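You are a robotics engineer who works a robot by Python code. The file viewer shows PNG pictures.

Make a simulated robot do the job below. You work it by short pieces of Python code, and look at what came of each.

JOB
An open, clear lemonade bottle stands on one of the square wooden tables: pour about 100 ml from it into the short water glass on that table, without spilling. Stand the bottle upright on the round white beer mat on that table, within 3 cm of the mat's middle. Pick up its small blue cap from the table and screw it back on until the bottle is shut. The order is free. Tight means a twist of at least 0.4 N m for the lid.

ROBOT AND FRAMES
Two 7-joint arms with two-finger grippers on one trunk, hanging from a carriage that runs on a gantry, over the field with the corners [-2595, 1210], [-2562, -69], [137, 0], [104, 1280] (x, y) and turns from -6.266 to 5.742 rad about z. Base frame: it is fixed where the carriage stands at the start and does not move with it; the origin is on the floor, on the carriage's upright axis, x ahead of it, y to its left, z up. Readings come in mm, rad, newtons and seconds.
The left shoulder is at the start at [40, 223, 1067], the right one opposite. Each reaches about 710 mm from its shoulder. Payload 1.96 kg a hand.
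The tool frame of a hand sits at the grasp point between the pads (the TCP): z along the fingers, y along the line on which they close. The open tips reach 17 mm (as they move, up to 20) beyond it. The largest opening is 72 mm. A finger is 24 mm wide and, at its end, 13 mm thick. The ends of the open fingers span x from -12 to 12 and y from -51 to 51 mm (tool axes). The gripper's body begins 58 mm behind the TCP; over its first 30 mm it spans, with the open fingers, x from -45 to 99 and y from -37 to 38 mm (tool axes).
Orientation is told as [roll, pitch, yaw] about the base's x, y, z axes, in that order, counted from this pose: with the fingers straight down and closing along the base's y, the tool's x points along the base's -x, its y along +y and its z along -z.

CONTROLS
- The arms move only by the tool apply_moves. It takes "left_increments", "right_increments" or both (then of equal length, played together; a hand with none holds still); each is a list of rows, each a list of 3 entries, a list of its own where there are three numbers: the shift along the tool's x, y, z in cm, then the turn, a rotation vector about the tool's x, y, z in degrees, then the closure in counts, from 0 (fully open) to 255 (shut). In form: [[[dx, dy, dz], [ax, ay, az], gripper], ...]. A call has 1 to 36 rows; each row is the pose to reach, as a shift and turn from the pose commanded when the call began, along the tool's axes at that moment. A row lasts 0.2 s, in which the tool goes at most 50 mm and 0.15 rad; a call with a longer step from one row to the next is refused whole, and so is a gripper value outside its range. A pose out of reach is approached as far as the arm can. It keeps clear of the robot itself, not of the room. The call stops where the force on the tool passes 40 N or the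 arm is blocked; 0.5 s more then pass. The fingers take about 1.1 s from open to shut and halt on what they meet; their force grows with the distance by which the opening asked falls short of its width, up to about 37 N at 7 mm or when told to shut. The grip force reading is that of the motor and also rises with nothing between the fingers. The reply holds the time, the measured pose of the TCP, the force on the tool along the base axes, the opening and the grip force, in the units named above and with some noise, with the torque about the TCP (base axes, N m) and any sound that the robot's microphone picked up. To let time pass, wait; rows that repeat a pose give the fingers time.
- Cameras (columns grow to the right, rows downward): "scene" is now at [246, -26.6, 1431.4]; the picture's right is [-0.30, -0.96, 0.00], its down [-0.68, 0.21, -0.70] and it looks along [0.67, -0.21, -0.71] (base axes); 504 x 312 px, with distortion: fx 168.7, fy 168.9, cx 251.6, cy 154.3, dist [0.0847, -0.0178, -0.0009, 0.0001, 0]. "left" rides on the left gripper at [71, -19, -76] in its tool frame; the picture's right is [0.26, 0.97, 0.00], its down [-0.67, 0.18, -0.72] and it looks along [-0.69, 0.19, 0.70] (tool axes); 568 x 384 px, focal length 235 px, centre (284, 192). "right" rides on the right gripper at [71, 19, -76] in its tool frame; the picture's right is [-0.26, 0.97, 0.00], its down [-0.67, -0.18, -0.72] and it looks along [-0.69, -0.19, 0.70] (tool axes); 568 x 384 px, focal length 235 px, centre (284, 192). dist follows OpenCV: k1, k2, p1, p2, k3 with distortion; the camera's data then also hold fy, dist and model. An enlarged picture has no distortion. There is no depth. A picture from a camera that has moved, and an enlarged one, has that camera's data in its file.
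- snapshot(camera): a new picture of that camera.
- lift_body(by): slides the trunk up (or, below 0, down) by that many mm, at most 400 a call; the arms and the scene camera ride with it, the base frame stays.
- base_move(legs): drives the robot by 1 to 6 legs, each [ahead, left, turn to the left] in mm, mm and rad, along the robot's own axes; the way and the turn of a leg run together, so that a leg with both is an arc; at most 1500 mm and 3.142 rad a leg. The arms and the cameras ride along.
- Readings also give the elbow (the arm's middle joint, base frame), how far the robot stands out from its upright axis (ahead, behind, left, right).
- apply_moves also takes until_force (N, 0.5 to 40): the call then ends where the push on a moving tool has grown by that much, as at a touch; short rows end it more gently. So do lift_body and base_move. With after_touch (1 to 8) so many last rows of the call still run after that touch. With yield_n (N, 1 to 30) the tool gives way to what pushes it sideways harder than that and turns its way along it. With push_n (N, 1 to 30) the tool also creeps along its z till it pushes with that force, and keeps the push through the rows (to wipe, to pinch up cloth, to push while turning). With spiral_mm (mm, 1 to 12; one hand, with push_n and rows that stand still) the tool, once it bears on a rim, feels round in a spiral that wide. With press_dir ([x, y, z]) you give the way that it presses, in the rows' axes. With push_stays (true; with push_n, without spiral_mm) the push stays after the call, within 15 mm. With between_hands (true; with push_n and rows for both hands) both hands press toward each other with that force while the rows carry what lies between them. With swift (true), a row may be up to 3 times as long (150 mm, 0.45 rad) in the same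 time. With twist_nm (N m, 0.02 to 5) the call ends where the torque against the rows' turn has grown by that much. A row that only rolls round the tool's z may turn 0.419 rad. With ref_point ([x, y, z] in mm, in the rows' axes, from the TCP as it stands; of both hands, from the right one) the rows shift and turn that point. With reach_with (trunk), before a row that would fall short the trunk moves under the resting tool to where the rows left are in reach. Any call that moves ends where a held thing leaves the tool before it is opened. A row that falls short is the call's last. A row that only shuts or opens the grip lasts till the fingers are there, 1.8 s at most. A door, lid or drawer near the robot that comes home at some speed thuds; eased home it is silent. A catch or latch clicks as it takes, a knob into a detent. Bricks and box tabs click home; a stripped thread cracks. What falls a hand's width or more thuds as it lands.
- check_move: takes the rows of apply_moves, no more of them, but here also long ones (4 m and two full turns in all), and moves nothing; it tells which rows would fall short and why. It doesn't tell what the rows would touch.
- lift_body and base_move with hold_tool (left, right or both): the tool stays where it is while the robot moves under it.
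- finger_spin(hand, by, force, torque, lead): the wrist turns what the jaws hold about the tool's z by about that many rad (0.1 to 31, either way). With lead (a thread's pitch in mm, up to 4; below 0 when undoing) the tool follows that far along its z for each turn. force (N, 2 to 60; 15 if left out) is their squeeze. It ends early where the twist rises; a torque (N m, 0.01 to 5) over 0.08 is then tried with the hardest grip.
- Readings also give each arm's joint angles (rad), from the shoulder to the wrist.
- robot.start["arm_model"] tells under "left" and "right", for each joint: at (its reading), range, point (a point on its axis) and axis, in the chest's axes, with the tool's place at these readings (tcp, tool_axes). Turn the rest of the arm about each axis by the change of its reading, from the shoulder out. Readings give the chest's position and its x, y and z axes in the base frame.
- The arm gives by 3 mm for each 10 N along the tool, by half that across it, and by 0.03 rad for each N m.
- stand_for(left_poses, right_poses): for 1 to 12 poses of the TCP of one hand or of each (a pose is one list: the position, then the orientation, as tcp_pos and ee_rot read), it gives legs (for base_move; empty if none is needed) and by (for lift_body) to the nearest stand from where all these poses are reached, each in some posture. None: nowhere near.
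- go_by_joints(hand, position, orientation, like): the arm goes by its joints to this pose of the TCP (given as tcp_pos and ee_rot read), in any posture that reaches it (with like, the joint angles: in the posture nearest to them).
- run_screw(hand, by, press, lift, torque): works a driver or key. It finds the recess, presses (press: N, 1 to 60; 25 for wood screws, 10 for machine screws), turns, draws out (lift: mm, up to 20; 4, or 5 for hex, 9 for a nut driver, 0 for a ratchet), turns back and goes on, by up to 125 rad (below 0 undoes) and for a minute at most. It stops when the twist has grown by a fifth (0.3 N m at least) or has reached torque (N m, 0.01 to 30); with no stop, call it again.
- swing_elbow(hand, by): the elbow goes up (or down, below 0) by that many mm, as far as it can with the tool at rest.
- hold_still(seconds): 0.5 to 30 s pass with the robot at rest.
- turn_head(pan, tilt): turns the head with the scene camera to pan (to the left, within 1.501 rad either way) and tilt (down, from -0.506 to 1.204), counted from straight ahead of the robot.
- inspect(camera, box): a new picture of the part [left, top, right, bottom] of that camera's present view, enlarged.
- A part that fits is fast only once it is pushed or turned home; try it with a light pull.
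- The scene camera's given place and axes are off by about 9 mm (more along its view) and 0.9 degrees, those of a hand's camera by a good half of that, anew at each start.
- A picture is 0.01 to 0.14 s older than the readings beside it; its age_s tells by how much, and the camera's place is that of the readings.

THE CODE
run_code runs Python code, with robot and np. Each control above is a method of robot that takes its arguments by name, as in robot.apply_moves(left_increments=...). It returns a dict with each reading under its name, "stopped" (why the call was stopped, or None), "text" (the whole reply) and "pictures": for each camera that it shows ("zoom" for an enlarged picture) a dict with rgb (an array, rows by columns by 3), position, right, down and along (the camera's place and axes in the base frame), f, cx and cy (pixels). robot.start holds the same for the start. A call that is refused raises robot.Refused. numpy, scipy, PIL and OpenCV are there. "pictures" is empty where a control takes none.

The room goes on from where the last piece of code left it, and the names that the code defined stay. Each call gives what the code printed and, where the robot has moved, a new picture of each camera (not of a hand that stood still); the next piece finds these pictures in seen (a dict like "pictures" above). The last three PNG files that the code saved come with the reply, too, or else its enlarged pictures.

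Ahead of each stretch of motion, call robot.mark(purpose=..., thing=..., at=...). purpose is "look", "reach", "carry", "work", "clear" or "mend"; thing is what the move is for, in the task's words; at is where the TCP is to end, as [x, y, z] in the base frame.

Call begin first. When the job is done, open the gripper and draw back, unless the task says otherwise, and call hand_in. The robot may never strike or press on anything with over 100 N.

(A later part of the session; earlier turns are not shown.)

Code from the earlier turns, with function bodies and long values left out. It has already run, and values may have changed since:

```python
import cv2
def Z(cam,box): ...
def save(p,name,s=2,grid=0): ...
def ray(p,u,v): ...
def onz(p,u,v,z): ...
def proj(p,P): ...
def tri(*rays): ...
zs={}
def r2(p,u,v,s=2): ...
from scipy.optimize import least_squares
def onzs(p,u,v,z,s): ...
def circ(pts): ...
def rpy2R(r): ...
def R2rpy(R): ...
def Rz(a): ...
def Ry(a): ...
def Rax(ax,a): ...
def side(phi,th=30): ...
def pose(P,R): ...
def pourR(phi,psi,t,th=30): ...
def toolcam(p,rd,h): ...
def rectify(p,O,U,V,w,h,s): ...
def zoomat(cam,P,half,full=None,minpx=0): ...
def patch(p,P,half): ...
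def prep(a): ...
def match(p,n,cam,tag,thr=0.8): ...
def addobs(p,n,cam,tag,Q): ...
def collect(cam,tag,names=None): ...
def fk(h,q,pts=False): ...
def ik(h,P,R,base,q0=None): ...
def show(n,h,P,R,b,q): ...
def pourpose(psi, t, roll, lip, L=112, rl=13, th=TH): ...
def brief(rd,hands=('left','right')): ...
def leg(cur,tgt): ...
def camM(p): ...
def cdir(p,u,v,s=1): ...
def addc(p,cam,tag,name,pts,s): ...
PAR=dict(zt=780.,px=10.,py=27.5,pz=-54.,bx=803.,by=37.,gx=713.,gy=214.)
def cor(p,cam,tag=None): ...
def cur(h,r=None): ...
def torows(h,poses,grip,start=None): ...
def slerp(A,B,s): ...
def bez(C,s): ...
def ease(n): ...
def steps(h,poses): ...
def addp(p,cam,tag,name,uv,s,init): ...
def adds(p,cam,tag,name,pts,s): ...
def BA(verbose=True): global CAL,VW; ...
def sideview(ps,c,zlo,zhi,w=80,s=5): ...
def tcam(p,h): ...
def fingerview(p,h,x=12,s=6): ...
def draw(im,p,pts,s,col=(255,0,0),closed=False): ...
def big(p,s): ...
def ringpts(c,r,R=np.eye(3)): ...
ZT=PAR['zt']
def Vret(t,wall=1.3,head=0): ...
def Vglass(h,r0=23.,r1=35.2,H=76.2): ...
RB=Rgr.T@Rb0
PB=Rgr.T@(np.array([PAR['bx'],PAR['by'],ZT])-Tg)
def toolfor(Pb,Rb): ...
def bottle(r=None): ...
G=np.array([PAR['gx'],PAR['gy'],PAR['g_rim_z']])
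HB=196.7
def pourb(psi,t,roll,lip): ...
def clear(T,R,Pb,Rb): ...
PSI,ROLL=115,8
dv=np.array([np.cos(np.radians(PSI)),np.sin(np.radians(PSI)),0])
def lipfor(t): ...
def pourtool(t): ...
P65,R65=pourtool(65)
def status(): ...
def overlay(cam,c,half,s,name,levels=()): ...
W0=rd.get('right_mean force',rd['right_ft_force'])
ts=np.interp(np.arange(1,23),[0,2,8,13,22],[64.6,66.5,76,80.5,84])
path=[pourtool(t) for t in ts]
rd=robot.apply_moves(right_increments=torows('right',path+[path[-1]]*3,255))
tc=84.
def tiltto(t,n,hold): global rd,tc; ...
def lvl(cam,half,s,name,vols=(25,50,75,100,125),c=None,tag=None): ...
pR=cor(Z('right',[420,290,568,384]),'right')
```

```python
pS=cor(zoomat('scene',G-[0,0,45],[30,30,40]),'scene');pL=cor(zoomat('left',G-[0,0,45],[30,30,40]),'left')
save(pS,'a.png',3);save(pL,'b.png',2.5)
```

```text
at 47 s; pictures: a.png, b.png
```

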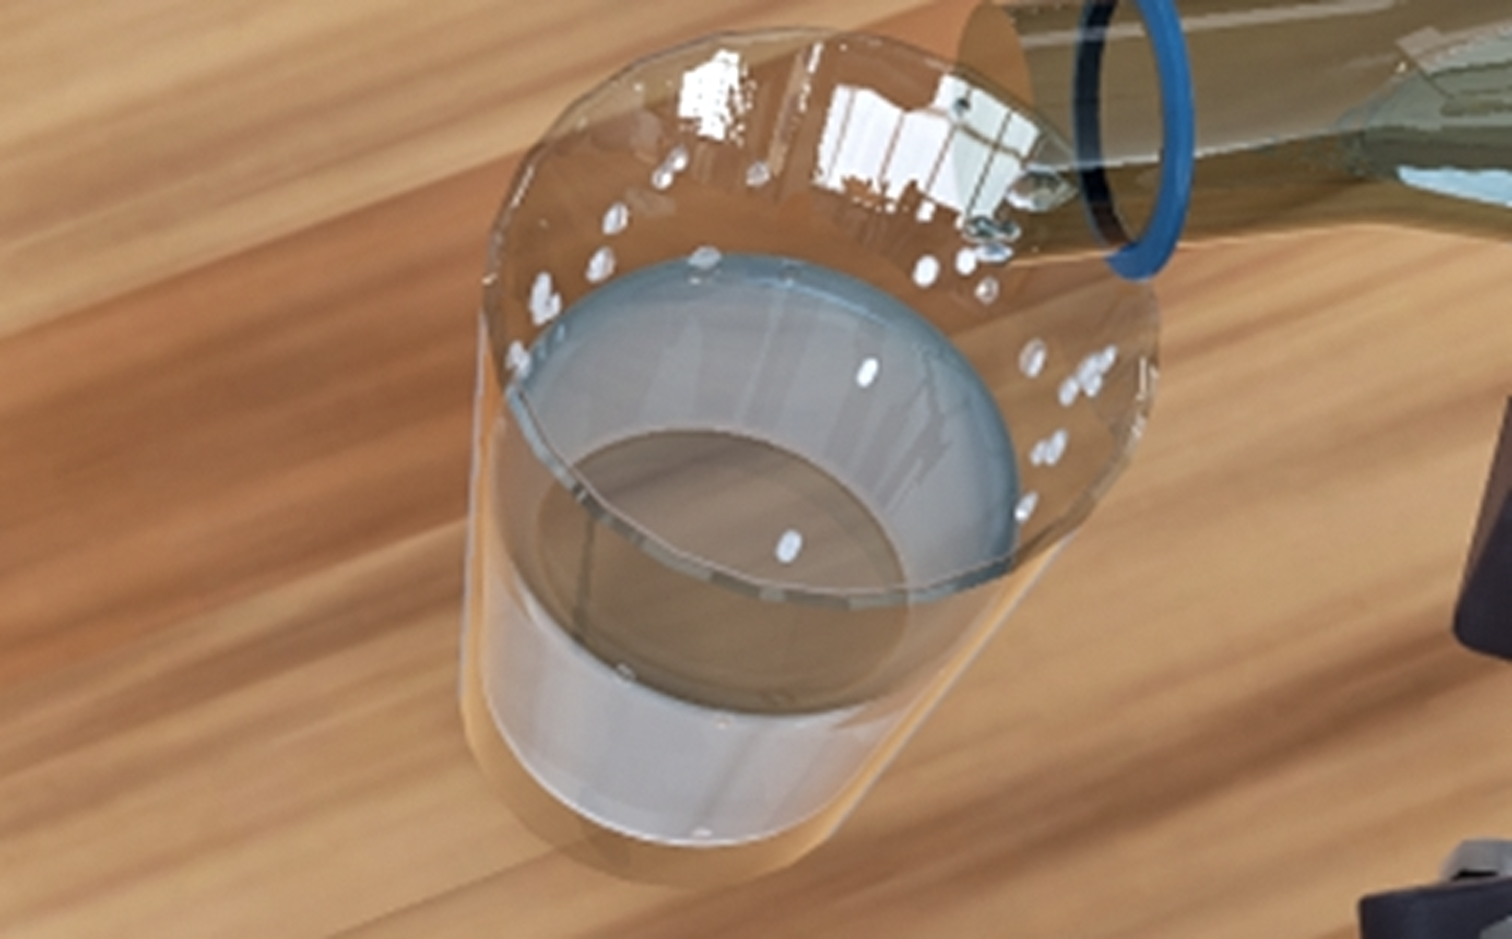

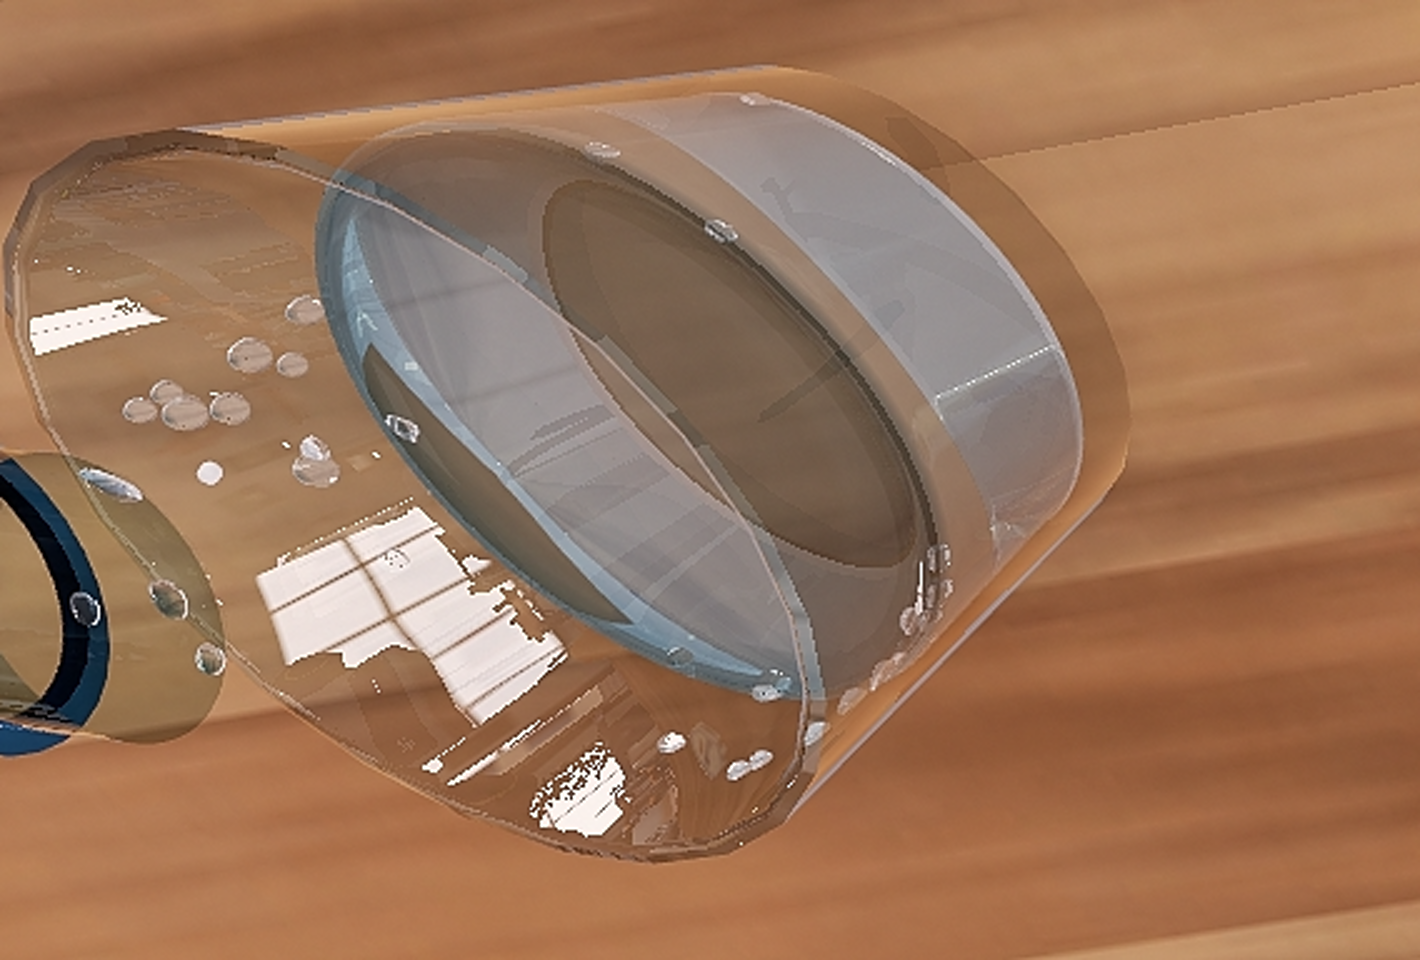

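```python
def fitlevel(p,pts,s,c,z0=810):
    def f(x): return [np.linalg.norm(onzs(p,*q,x[0],s)[:2]-c[:2])-x[1] for q in pts]
    r=least_squares(f,[z0,28]);return r.x,np.abs(r.fun).max()
a=fitlevel(pS,[(497,450),(545,333),(620,275),(735,253),(850,278),(950,352),(1018,470),(960,655),(860,708),(780,716),(680,698),(580,645),(520,565)],3,G)
b=fitlevel(pL,[(315,240),(350,155),(440,119),(560,135),(660,185),(780,280),(880,400),(935,510),(790,700),(700,683),(560,607),(440,495),(350,370)],2.5,G)
print(a,b)
print(fitlevel(pS,[(487,690),(520,755),(600,820),(700,847),(790,832),(850,790)],3,G,772),fitlevel(pL,[(730,93),(800,108),(900,165),(1000,270),(1070,380),(1082,440),(1065,505)],2.5,G,772))
def vol(z,r,z0=771.7,r0=23.4): return np.pi*(z-z0)*(r*r+r*r0+r0*r0)/3000
print(vol(*a[0]),vol(*b[0]))
rd=robot.hold_still(seconds=3);print(rd['text'])
```

```text
(array([812.839,  30.229]), np.float64(0.9048597872696185)) (array([812.6  ,  30.499]), np.float64(0.700262347732771))
(array([772.728,  25.263]), np.float64(0.4197430252152863)) (array([774.333,  25.68 ]), np.float64(0.6716294223729662))
93.42814446899494 93.86079206141022
time_s: 52.8
left_tcp_pos: [471.1, 515.8, 1196.1]
left_ee_rot: [0.0, 0.0, 0.294]
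left_ft_force: [-0.2, 0.5, -0.9]
left_mean force: [0.03, 0.11, 0.02]
left_wrist_torque: [0.02, -0.01, 0.02]
left_gripper_width: 71.9
left_grip_force: 0.1
left_joint angles: [2.779, -0.012, 0.03, 1.059, 0.012, -1.719, 0.021]
left_elbow: [216.7, 446.3, 1305.2]
right_tcp_pos: [781.3, 102.6, 877.0]
right_ee_rot: [-1.455, 0.066, 1.528]
right_ft_force: [0.3, 0.4, -1.3]
right_mean force: [0.02, 0.13, -2.4]
right_wrist_torque: [0.02, -0.03, 0.03]
right_gripper_width: 58.4
right_grip_force: 35.6
right_joint angles: [1.85, -0.148, 0.009, 1.386, 0.74, 0.813, -0.955]
right_elbow: [460.8, 102.3, 1110.3]
trunk travel left (down, up): [-390.0, 450.0]
robot x, y, heading: [127.3, 191.9, 0.297]
stands out: [629.0, 94.0, 274.0, 340.0]
chest position: [125.5, 190.5, 1068.0]
chest axes: [[0.9568, 0.2907, -0.0002], [-0.2907, 0.9568, 0.0001], [0.0002, 0.0, 1.0]]
head pan, tilt: [0.002, 1.201]
at 53 s; pictures: scene
```

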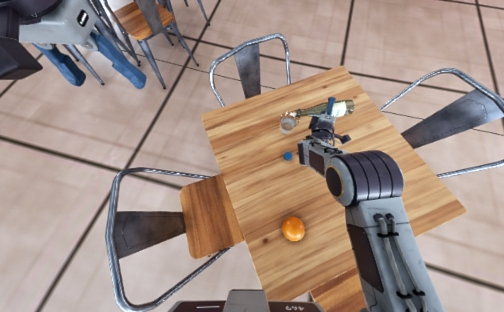

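```python
tiltto(90.85,3,20)
pS=cor(zoomat('scene',G-[0,0,45],[30,30,40]),'scene');pL=cor(zoomat('left',G-[0,0,45],[30,30,40]),'left')
save(pS,'a.png',3);save(pL,'b.png',2.5)
```

```text
t 57.5 stopped None chest [125.5, 190.5, 1068.0] [127.3, 191.9, 0.297]
right [780.7, 102.6, 877.9] [-1.461, 0.081, 1.528] F [-0.1, 0.6, -2.3] T [0.02, 0.0, 0.01] w 58.4 35.4 q [1.852, -0.152, 0.005, 1.391, 0.749, 0.817, -0.958] elb [459.0, 99.5, 1112.5]
>> left_mean force: [0.04, -0.05, -0.03]
>> right_mean force: [0.19, 0.04, -2.38]
>> right joints allow a turn about the tool's z of: [6.283, -2.269]
tilt 91.0 lip-G [ 3.032 -8.097 16.69 ]
at 60 s; pictures: scene, a.png, b.png
```

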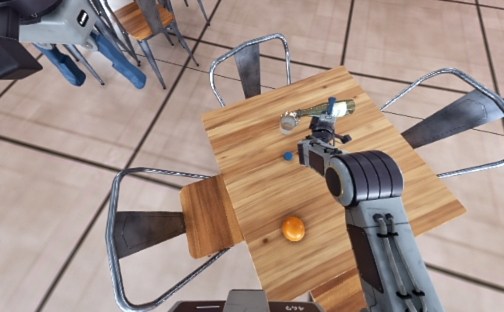

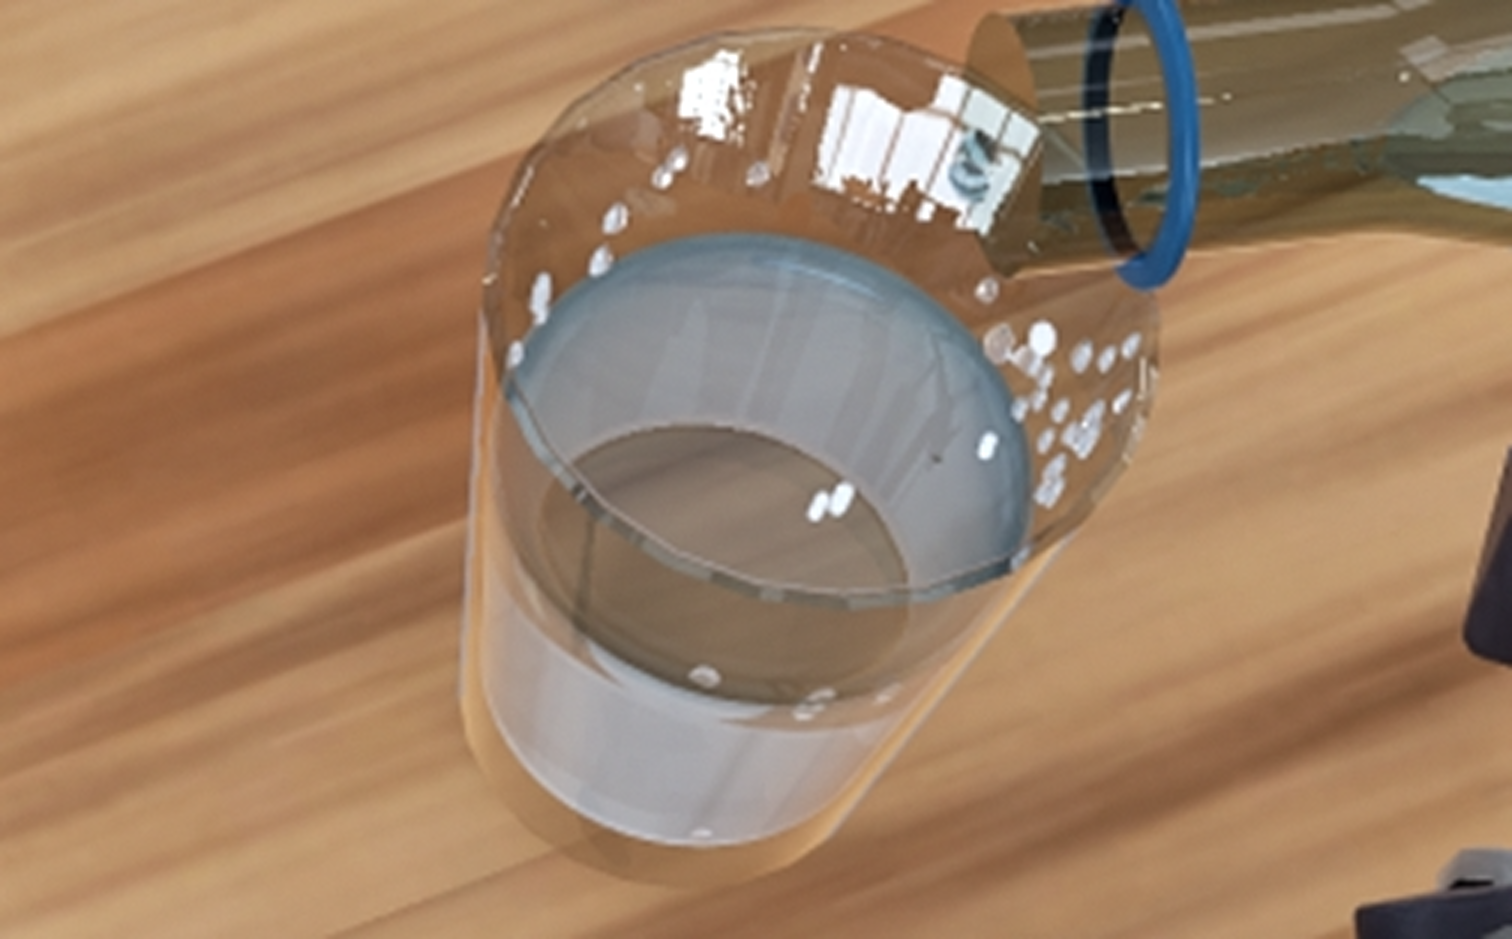

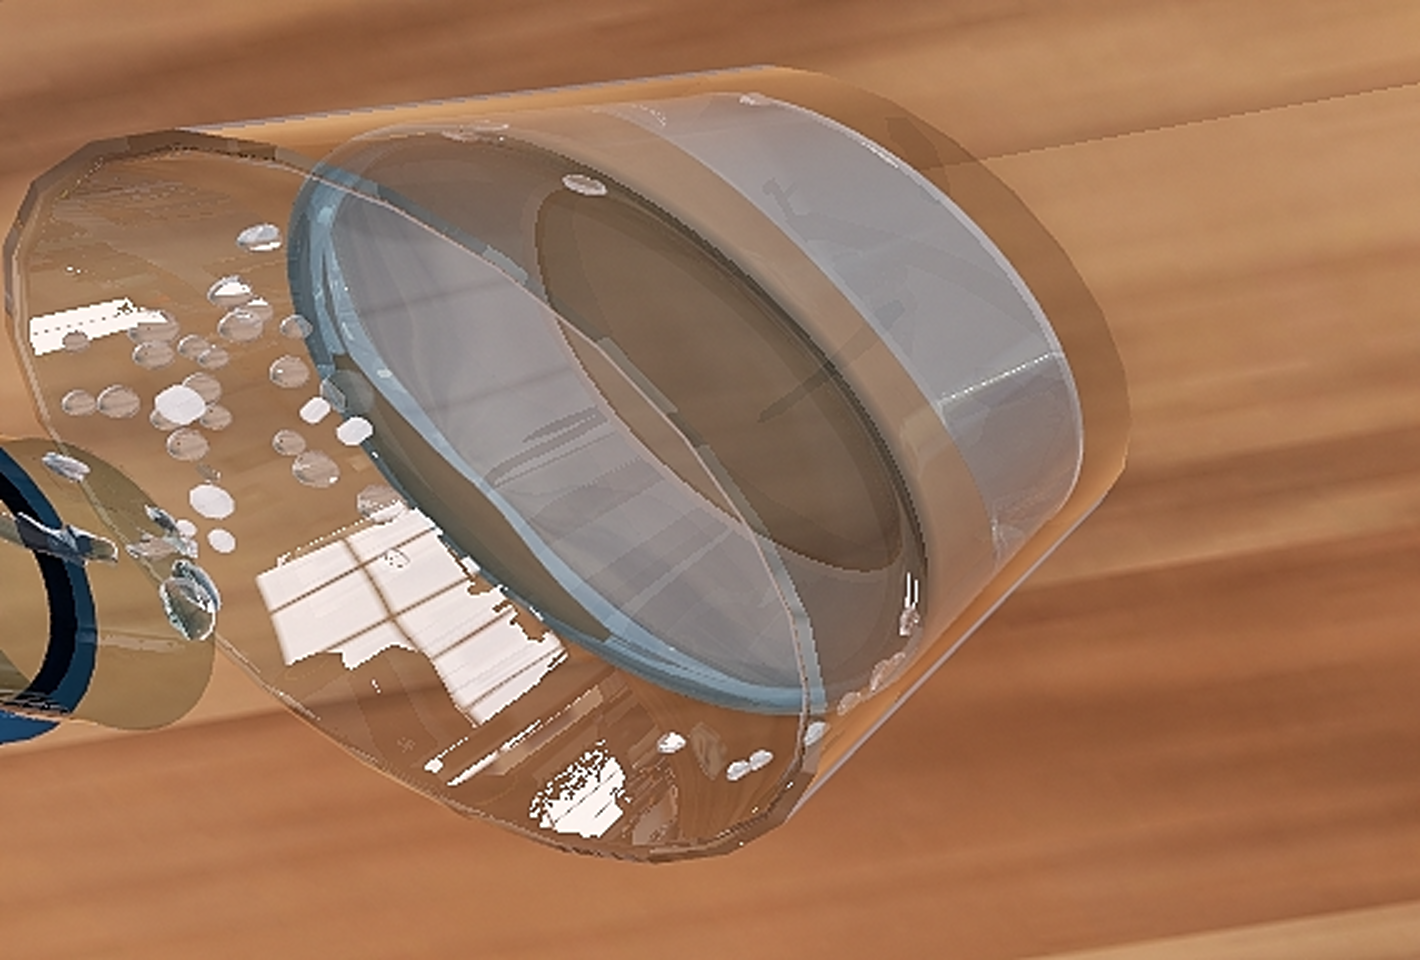

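```python
MAT=np.array([PAR['matx'],PAR['maty']-0.8,ZT+2])
PHM=25
Pm,Rm=toolfor(MAT+[0,0,35],Rz(PHM))
path=[pourtool(t) for t in(89.5,87,84,80.5,77,73,69,65)]
N=20
for i in range(1,N+1):
    a=1-np.sin(np.pi/2*min(i/17,1))
    Rb=Rax([-dv[1],dv[0],0],65*a)@Rz(PHM+(PSI-90+ROLL-PHM)*a)
    path.append((bez([P65,P65+[-10,-30,35],Pm+[30,30,15],Pm],ease(N)[i-1]),Rb@RB.T))
cl=np.array([clear(P,Q,P+Q@PB,Q@RB) for P,Q in path[8::3]]);print(cl.min(0));assert cl.min()>20
robot.mark(purpose='carry',thing='lemonade bottle',at=[float(x) for x in Pm-[0,0,35]])
rd=robot.apply_moves(right_increments=torows('right',path,255,start=pourtool(tc)));brief(rd,['right']);status()
pS=cor(zoomat('scene',G-[0,0,45],[30,30,40]),'scene');pL=cor(zoomat('left',G-[0,0,45],[30,30,40]),'left')
save(pS,'a.png',3);save(pL,'b.png',2.5);save(zoomat('scene',[740,130,ZT],[110,150,0]),'c.png',2.5)
```

```text
[43 40 34 27]
t 66.5 stopped None chest [125.6, 190.5, 1067.9] [127.3, 191.9, 0.297]
right [617.3, -67.3, 876.4] [-0.02, -1.094, 0.447] F [-0.9, -0.8, -2.3] T [0.02, -0.02, -0.02] w 58.4 35.3 q [2.482, 0.75, -0.688, 2.138, -1.0, 0.389, -1.306] elb [404.0, -154.4, 1195.9]
>> right joints allow a turn about the tool's z of: [4.363, -1.745]
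tilt 0.43 lip-G [-121.937 -281.444  147.588]
at 67 s; pictures: scene, right, a.png, b.png, c.png
```

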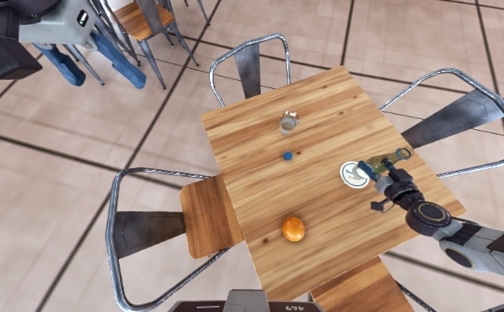

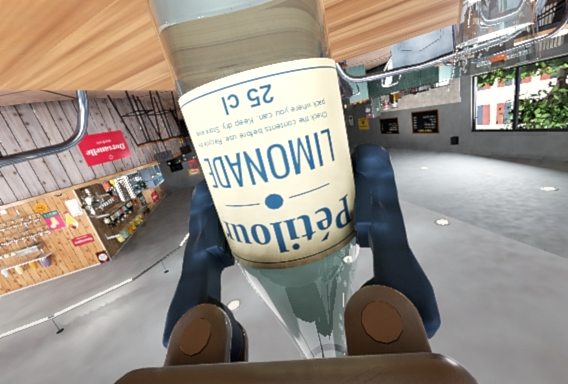

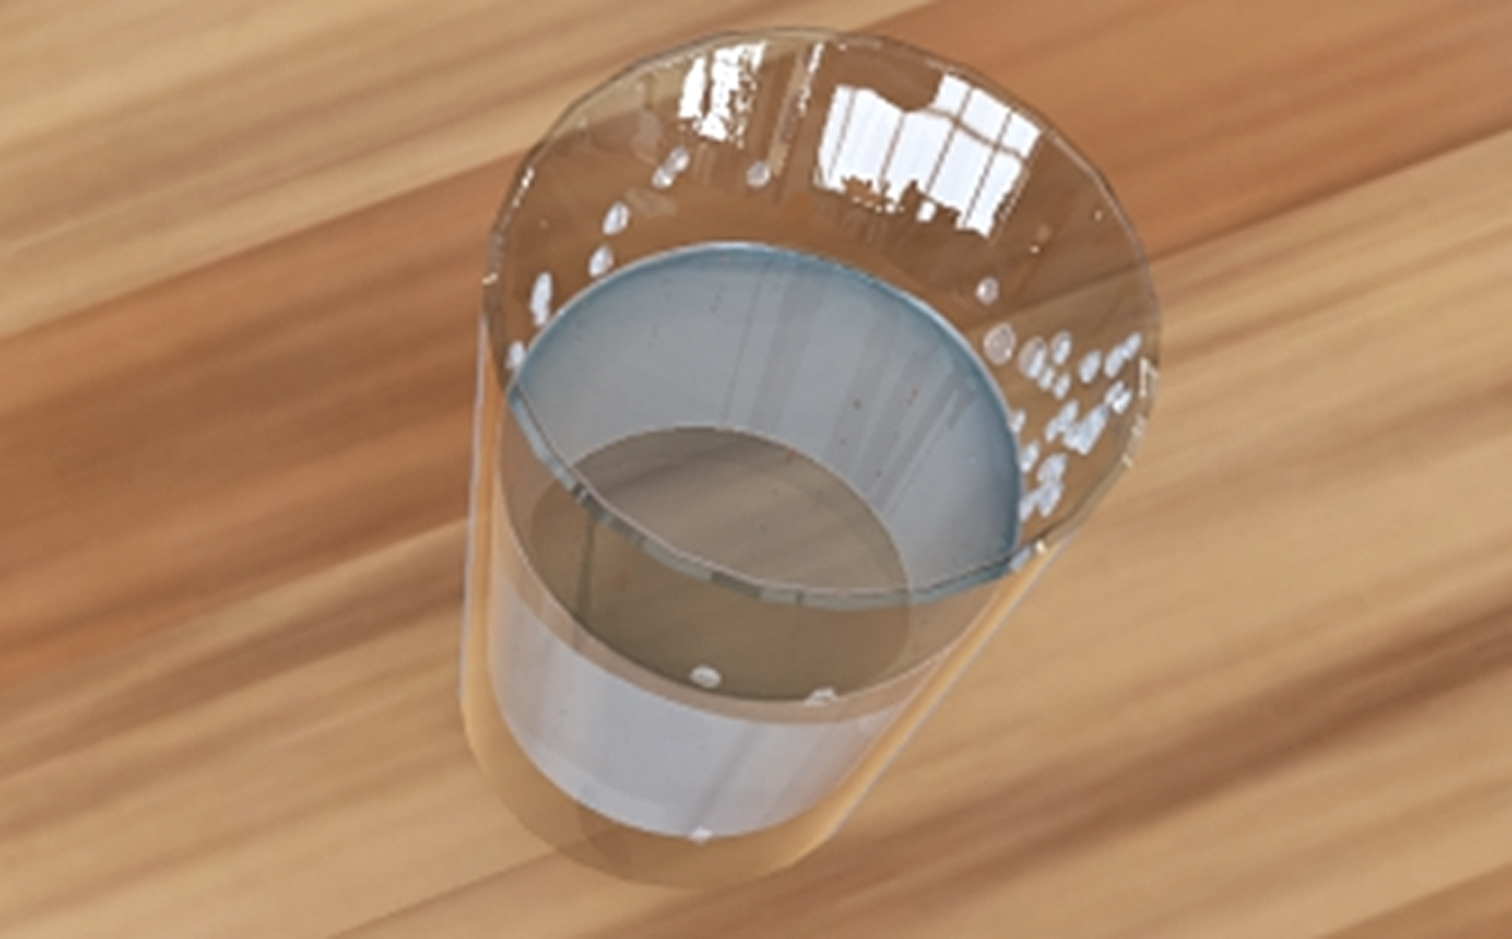

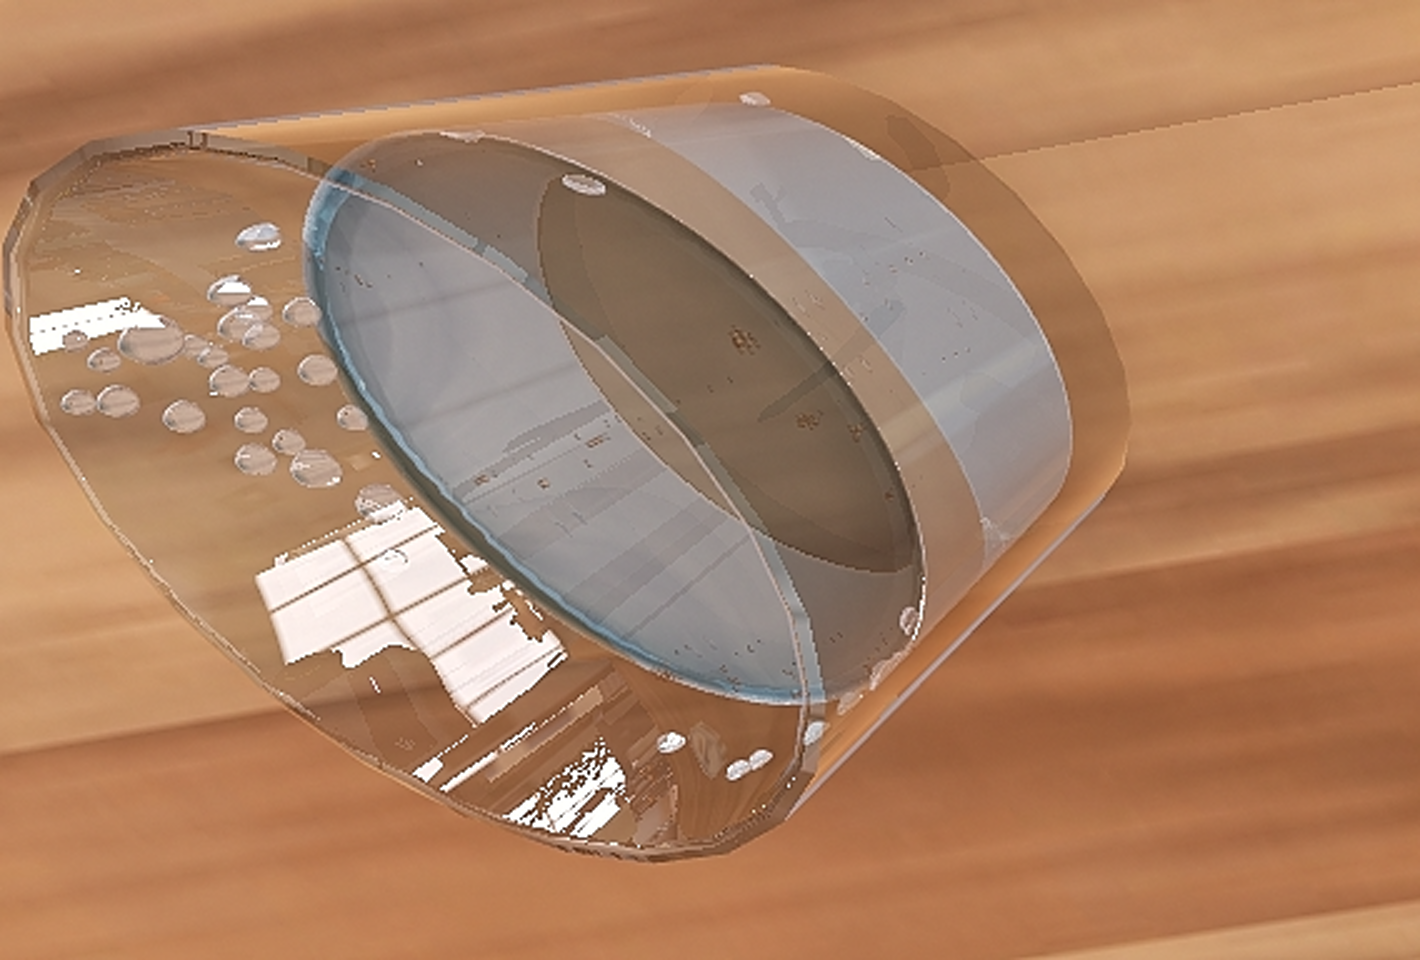

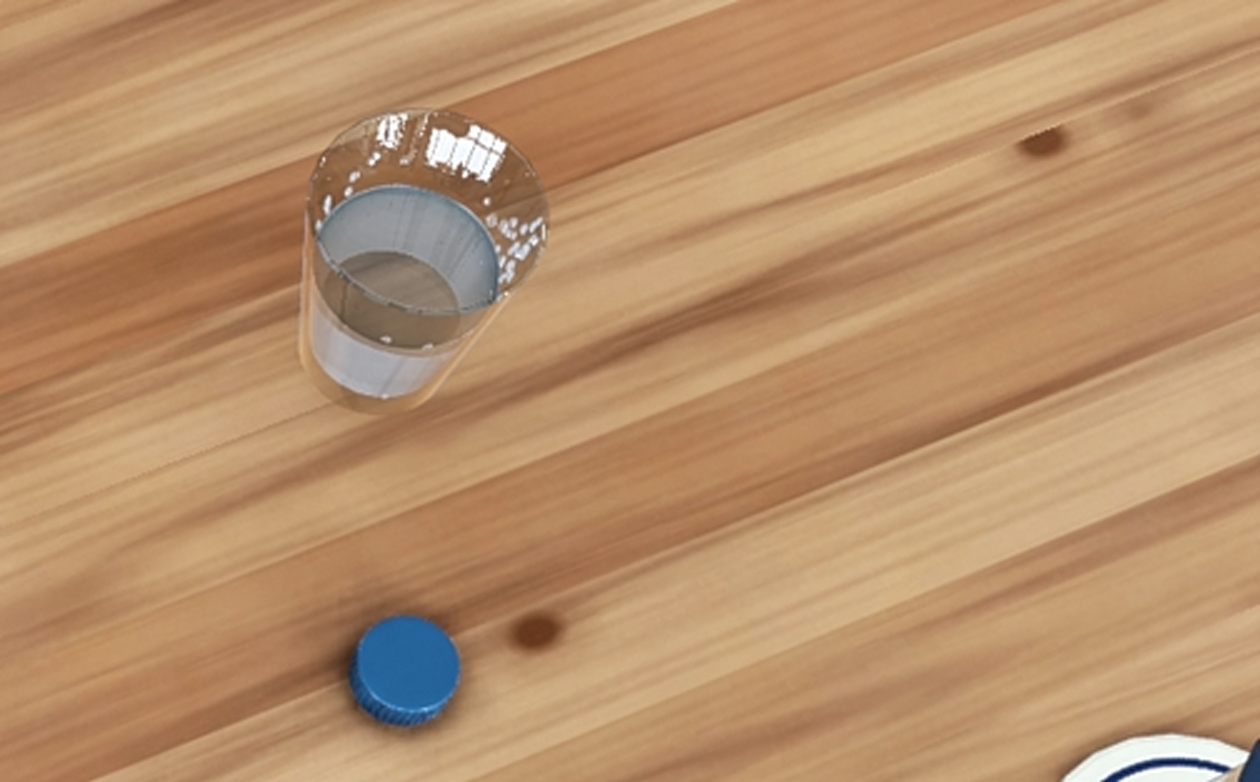

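```python
a=fitlevel(pS,[(545,322),(620,265),(735,241),(850,266),(950,338),(1020,460),(960,643),(870,692),(780,704),(680,687),(580,632),(520,550)],3,G)
b=fitlevel(pL,[(302,245),(335,165),(430,130),(560,158),(660,210),(780,303),(870,420),(922,540),(790,705),(700,690),(560,617),(440,512),(345,385)],2.5,G)
print(a,b,vol(*a[0]),vol(*b[0]))
print(fitlevel(pS,[(493,690),(525,750),(600,811),(700,837),(790,822),(850,780)],3,G,772),fitlevel(pL,[(730,103),(800,118),(900,178),(1000,285),(1058,380),(1071,440),(1058,500)],2.5,G,772))
pR=cor(Z('right',[445,0,555,75]),'right');pB=cor(Z('right',[150,0,350,130]),'right')
save(np.vstack([pR['rgb'],pB['rgb']]),'a.png',1.6)
Pb,Rb=bottle()
pSB=cor(zoomat('scene',Pb+[0,0,60],[30,30,62]),'scene');im=big(pSB,3);draw(im,pSB,ringpts(Pb+Rb[:,2]*30.3,26.9),3);save(im,'b.png',1)
zs['s_cap']=zoomat('scene',[613,184,770],22);save(zs['s_cap'],'c.png',3)
```

```text
(array([815.176,  30.162]), np.float64(1.051388625918186)) (array([815.204,  29.84 ]), np.float64(0.6911389148828526)) 98.4815510869474 97.32169282039958
(array([773.746,  24.669]), np.float64(0.21832923041337082)) (array([775.455,  25.033]), np.float64(0.6667927660465018))
at 67 s; pictures: a.png, b.png, c.png
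```

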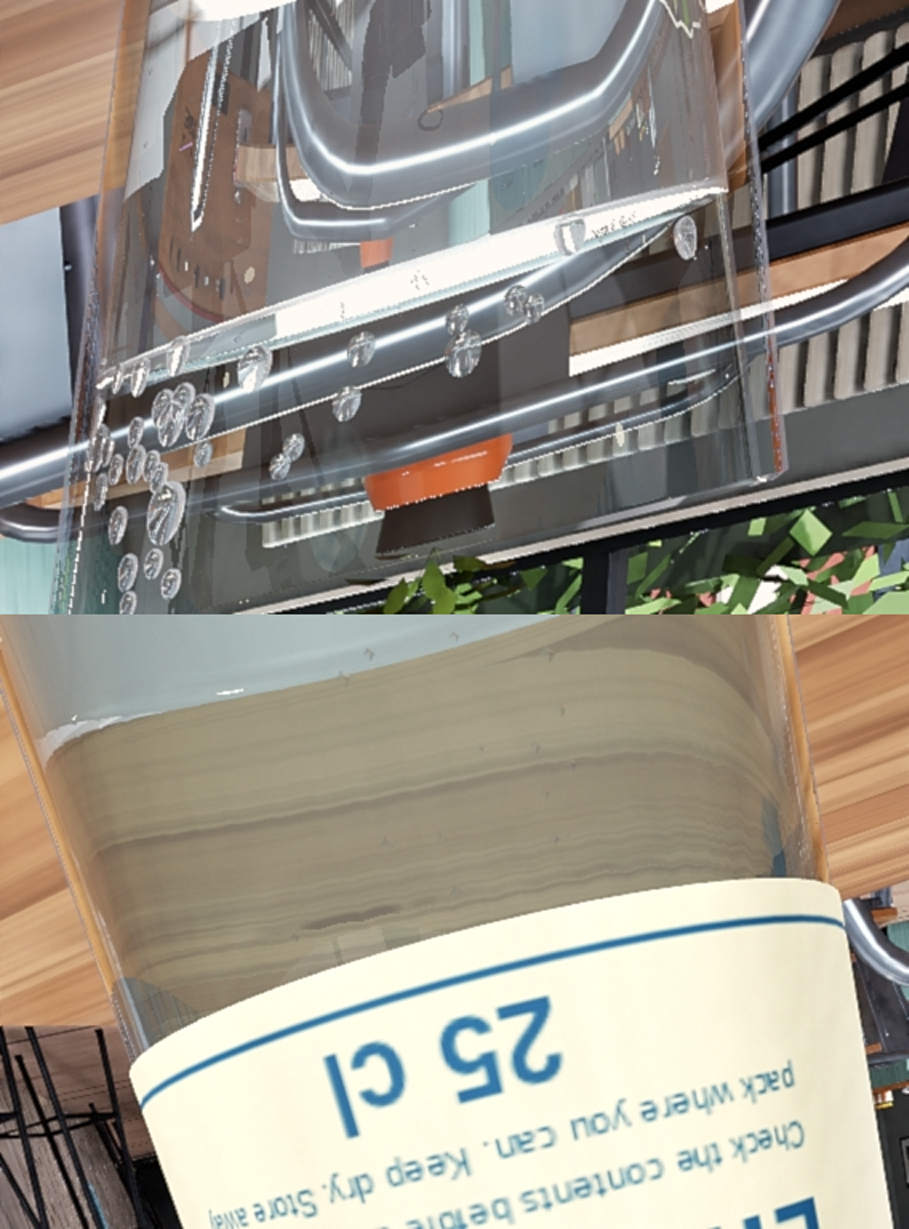

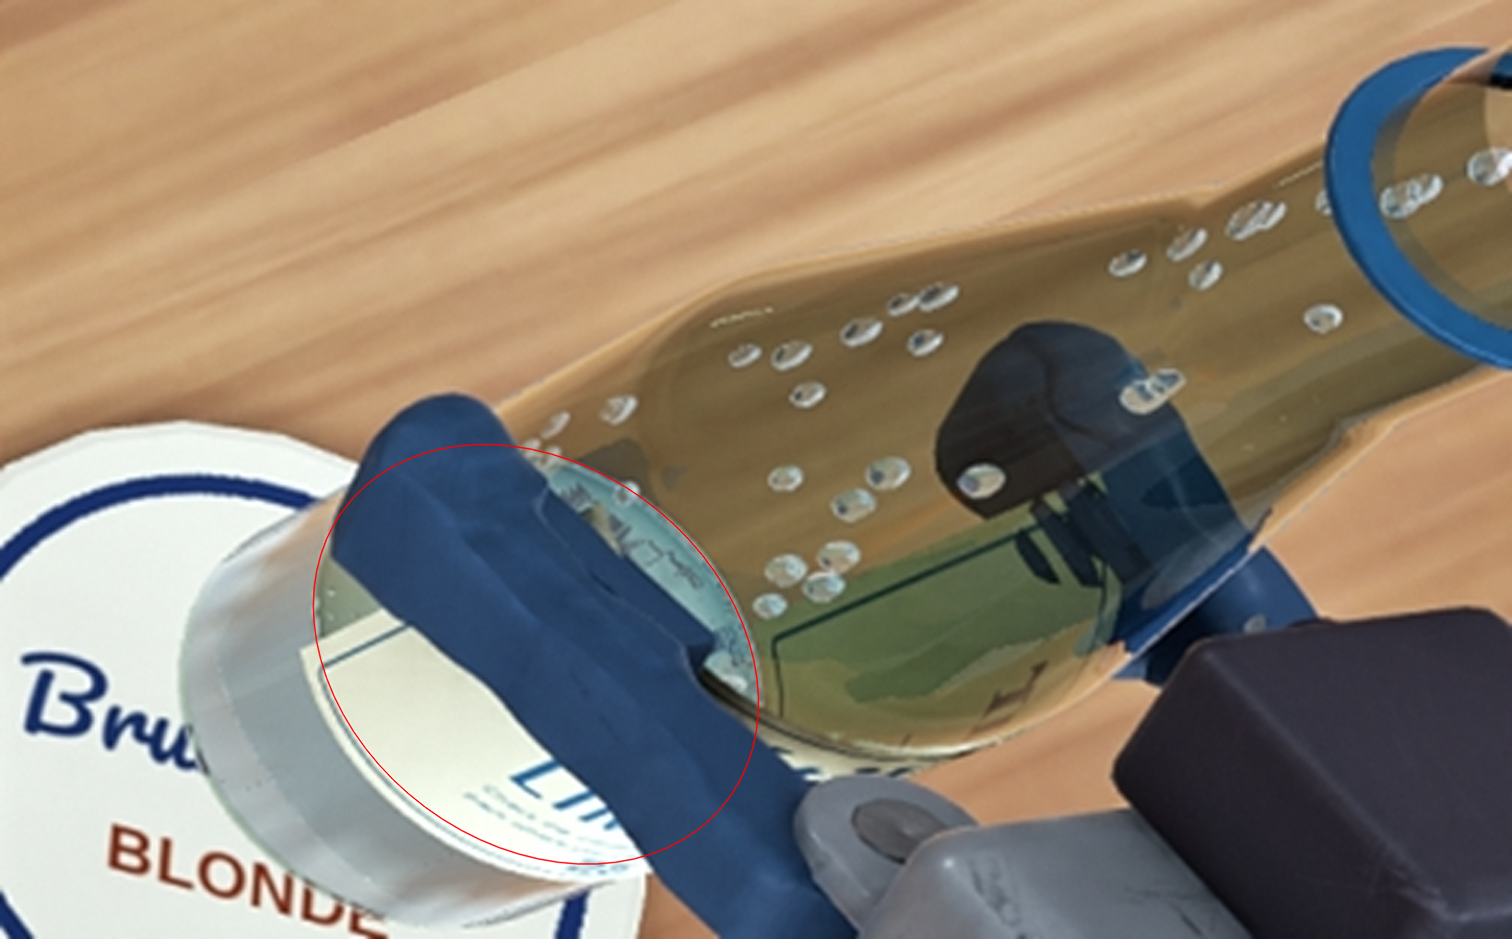

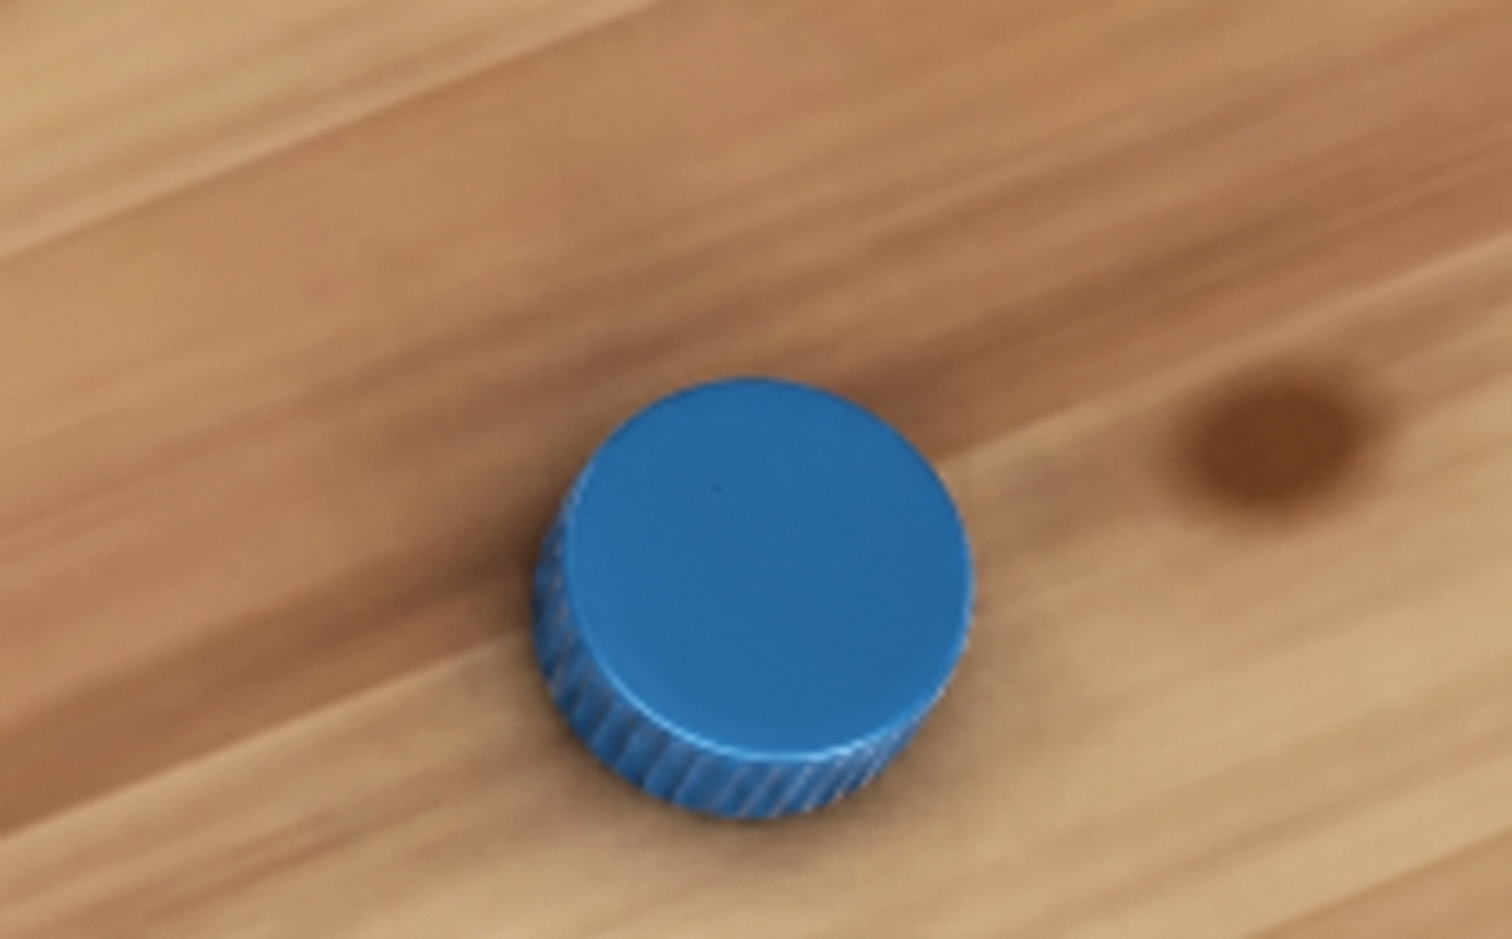

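```python
pc=cor(zs['s_cap'],'scene')
top=[(566,540),(590,460),(660,400),(755,376),(850,400),(935,470),(974,580),(945,680),(870,742),(780,760),(690,738),(605,665)]
botc=[(533,610),(550,690),(600,760),(680,808),(760,821),(830,802)]
print(circ([onzs(pc,*q,ZT,3) for q in botc]))
for h in(12,14,16): print(h,circ([onzs(pc,*q,ZT+h,3) for q in top]))
print(tri(r2(pc,770,568,3),r2(cor(zs['l_gc'],'left','t1'),558,156),r2(cor(zs['r_gc'],'right','t1'),461,144)))
rd=robot.base_move(legs=[leg([125.6,190.5,.296],[126,118,-.052]),leg([126,118,-.052],[130,45,-.4])],hold_tool='right')
brief(rd);status()
```

```text
(array([611.15 , 182.297]), np.float64(16.111417689039364), np.float64(0.14447994328720526))
12 (array([612.138, 182.18 ]), np.float64(16.163476323385375), np.float64(0.18670922648193056))
14 (array([611.268, 182.407]), np.float64(16.11144348836399), np.float64(0.1861081793904944))
16 (array([610.399, 182.634]), np.float64(16.059410653326655), np.float64(0.18550713227707938))
(array([611.373, 182.201, 775.737]), [0.4, 0.0, 0.4])
t 73.3 stopped None chest [128.8, 42.7, 1066.3] [129.4, 46.1, -0.41]
left [601.4, 66.8, 1195.4] [0.0, 0.0, -0.412] F [0.6, -0.3, 0.8] T [0.06, -0.04, -0.03] w 71.9 0.0 q [2.779, -0.014, 0.03, 1.056, 0.01, -1.721, 0.021] elb [363.6, 179.3, 1299.7]
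right [612.2, -72.1, 877.3] [-0.017, -1.089, 0.431] F [-0.1, 0.0, -2.3] T [-0.02, 0.02, -0.01] w 58.4 34.7 q [2.065, -0.182, 0.464, 1.581, -0.237, 0.447, -0.614] elb [314.9, -214.3, 1166.4]
tilt 0.24 lip-G [-120.329 -279.804  148.538]
at 73 s; pictures: scene, right, left
```

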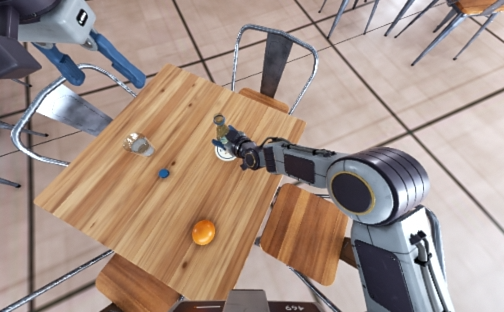

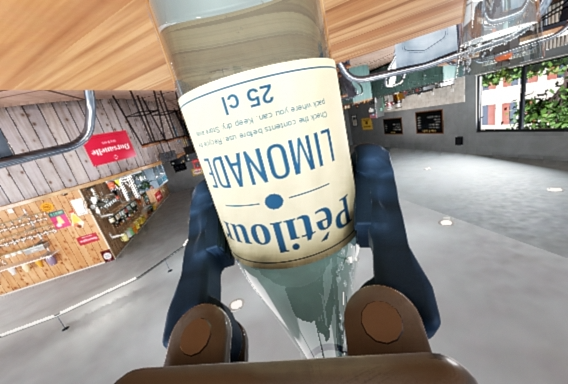

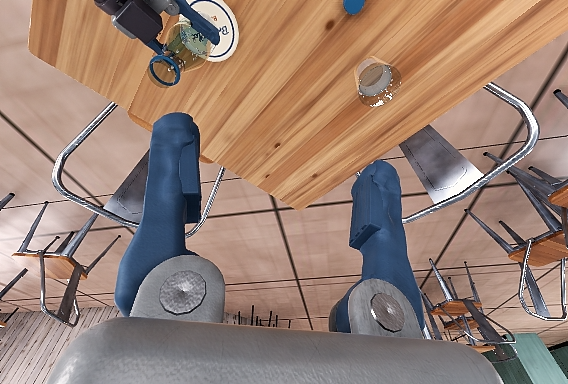

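```python
T,R=cur('right');Pm,Rm=toolfor(MAT,Rz(PHM))
robot.mark(purpose='carry',thing='lemonade bottle onto the beer mat',at=[float(x) for x in Pm])
path=[(T+(Pm+[0,0,4]-T)*s,slerp(R,Rm,s)) for s in np.linspace(0,1,8)[1:]]+[(Pm+[0,0,z],Rm) for z in np.arange(3,-6,-.7)]
rd=robot.apply_moves(right_increments=torows('right',path,255),until_force=2.5);brief(rd,['right']);status();print(bottle()[0],MAT)
for c in('scene','left'): collect(c,'t5',['kA','kB','kC','kD','kE']) if False else None
Pb,Rb=bottle()
zs['s_n5']=zoomat('scene',Pb+[0,0,188],22);zs['l_n5']=zoomat('left',Pb+[0,0,188],22)
for k,c,n,s in(('s_n5','scene','a.png',2.5),('l_n5','left','b.png',2)):
    p=cor(zs[k],c);im=big(p,s);draw(im,p,ringpts(Pb+Rb[:,2]*HB,13.5,Rb),s);draw(im,p,ringpts(Pb+Rb[:,2]*182.6,16.3,Rb),s);save(cv2.addWeighted(im,.5,big(p,s),.5,0),n,1)
save(zoomat('left',Pb+[0,0,30],60),'c.png',2)
```

```text
t 76.9 stopped stopped in row 16 (right hand): the force on the tool changed by as much as was asked; the commanded pose now lies on the row's line, as far along as the tool got chest [129.2, 42.6, 1066.6] [129.5, 46.0, -0.41]
right [618.8, -69.4, 842.8] [-0.015, -1.092, 0.448] F [-0.2, 0.2, -0.5] T [0.03, -0.01, 0.03] w 58.4 35.3 q [1.913, -0.162, 0.482, 1.484, -0.257, 0.442, -0.73] elb [326.1, -228.4, 1127.6]
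>> right joints allow a turn about the tool's z of: [5.585, -2.618]
>> stopped in row 16 (right hand): the force on the tool changed by as much as was asked; the commanded pose now lies on the row's line, as far along as the tool got
tilt 0.25 lip-G [-120.173 -283.879  114.029]
[617.883 -70.708 765.283] [615.712 -69.807 765.286]
at 77 s; pictures: scene, right, a.png, b.png, c.png
```

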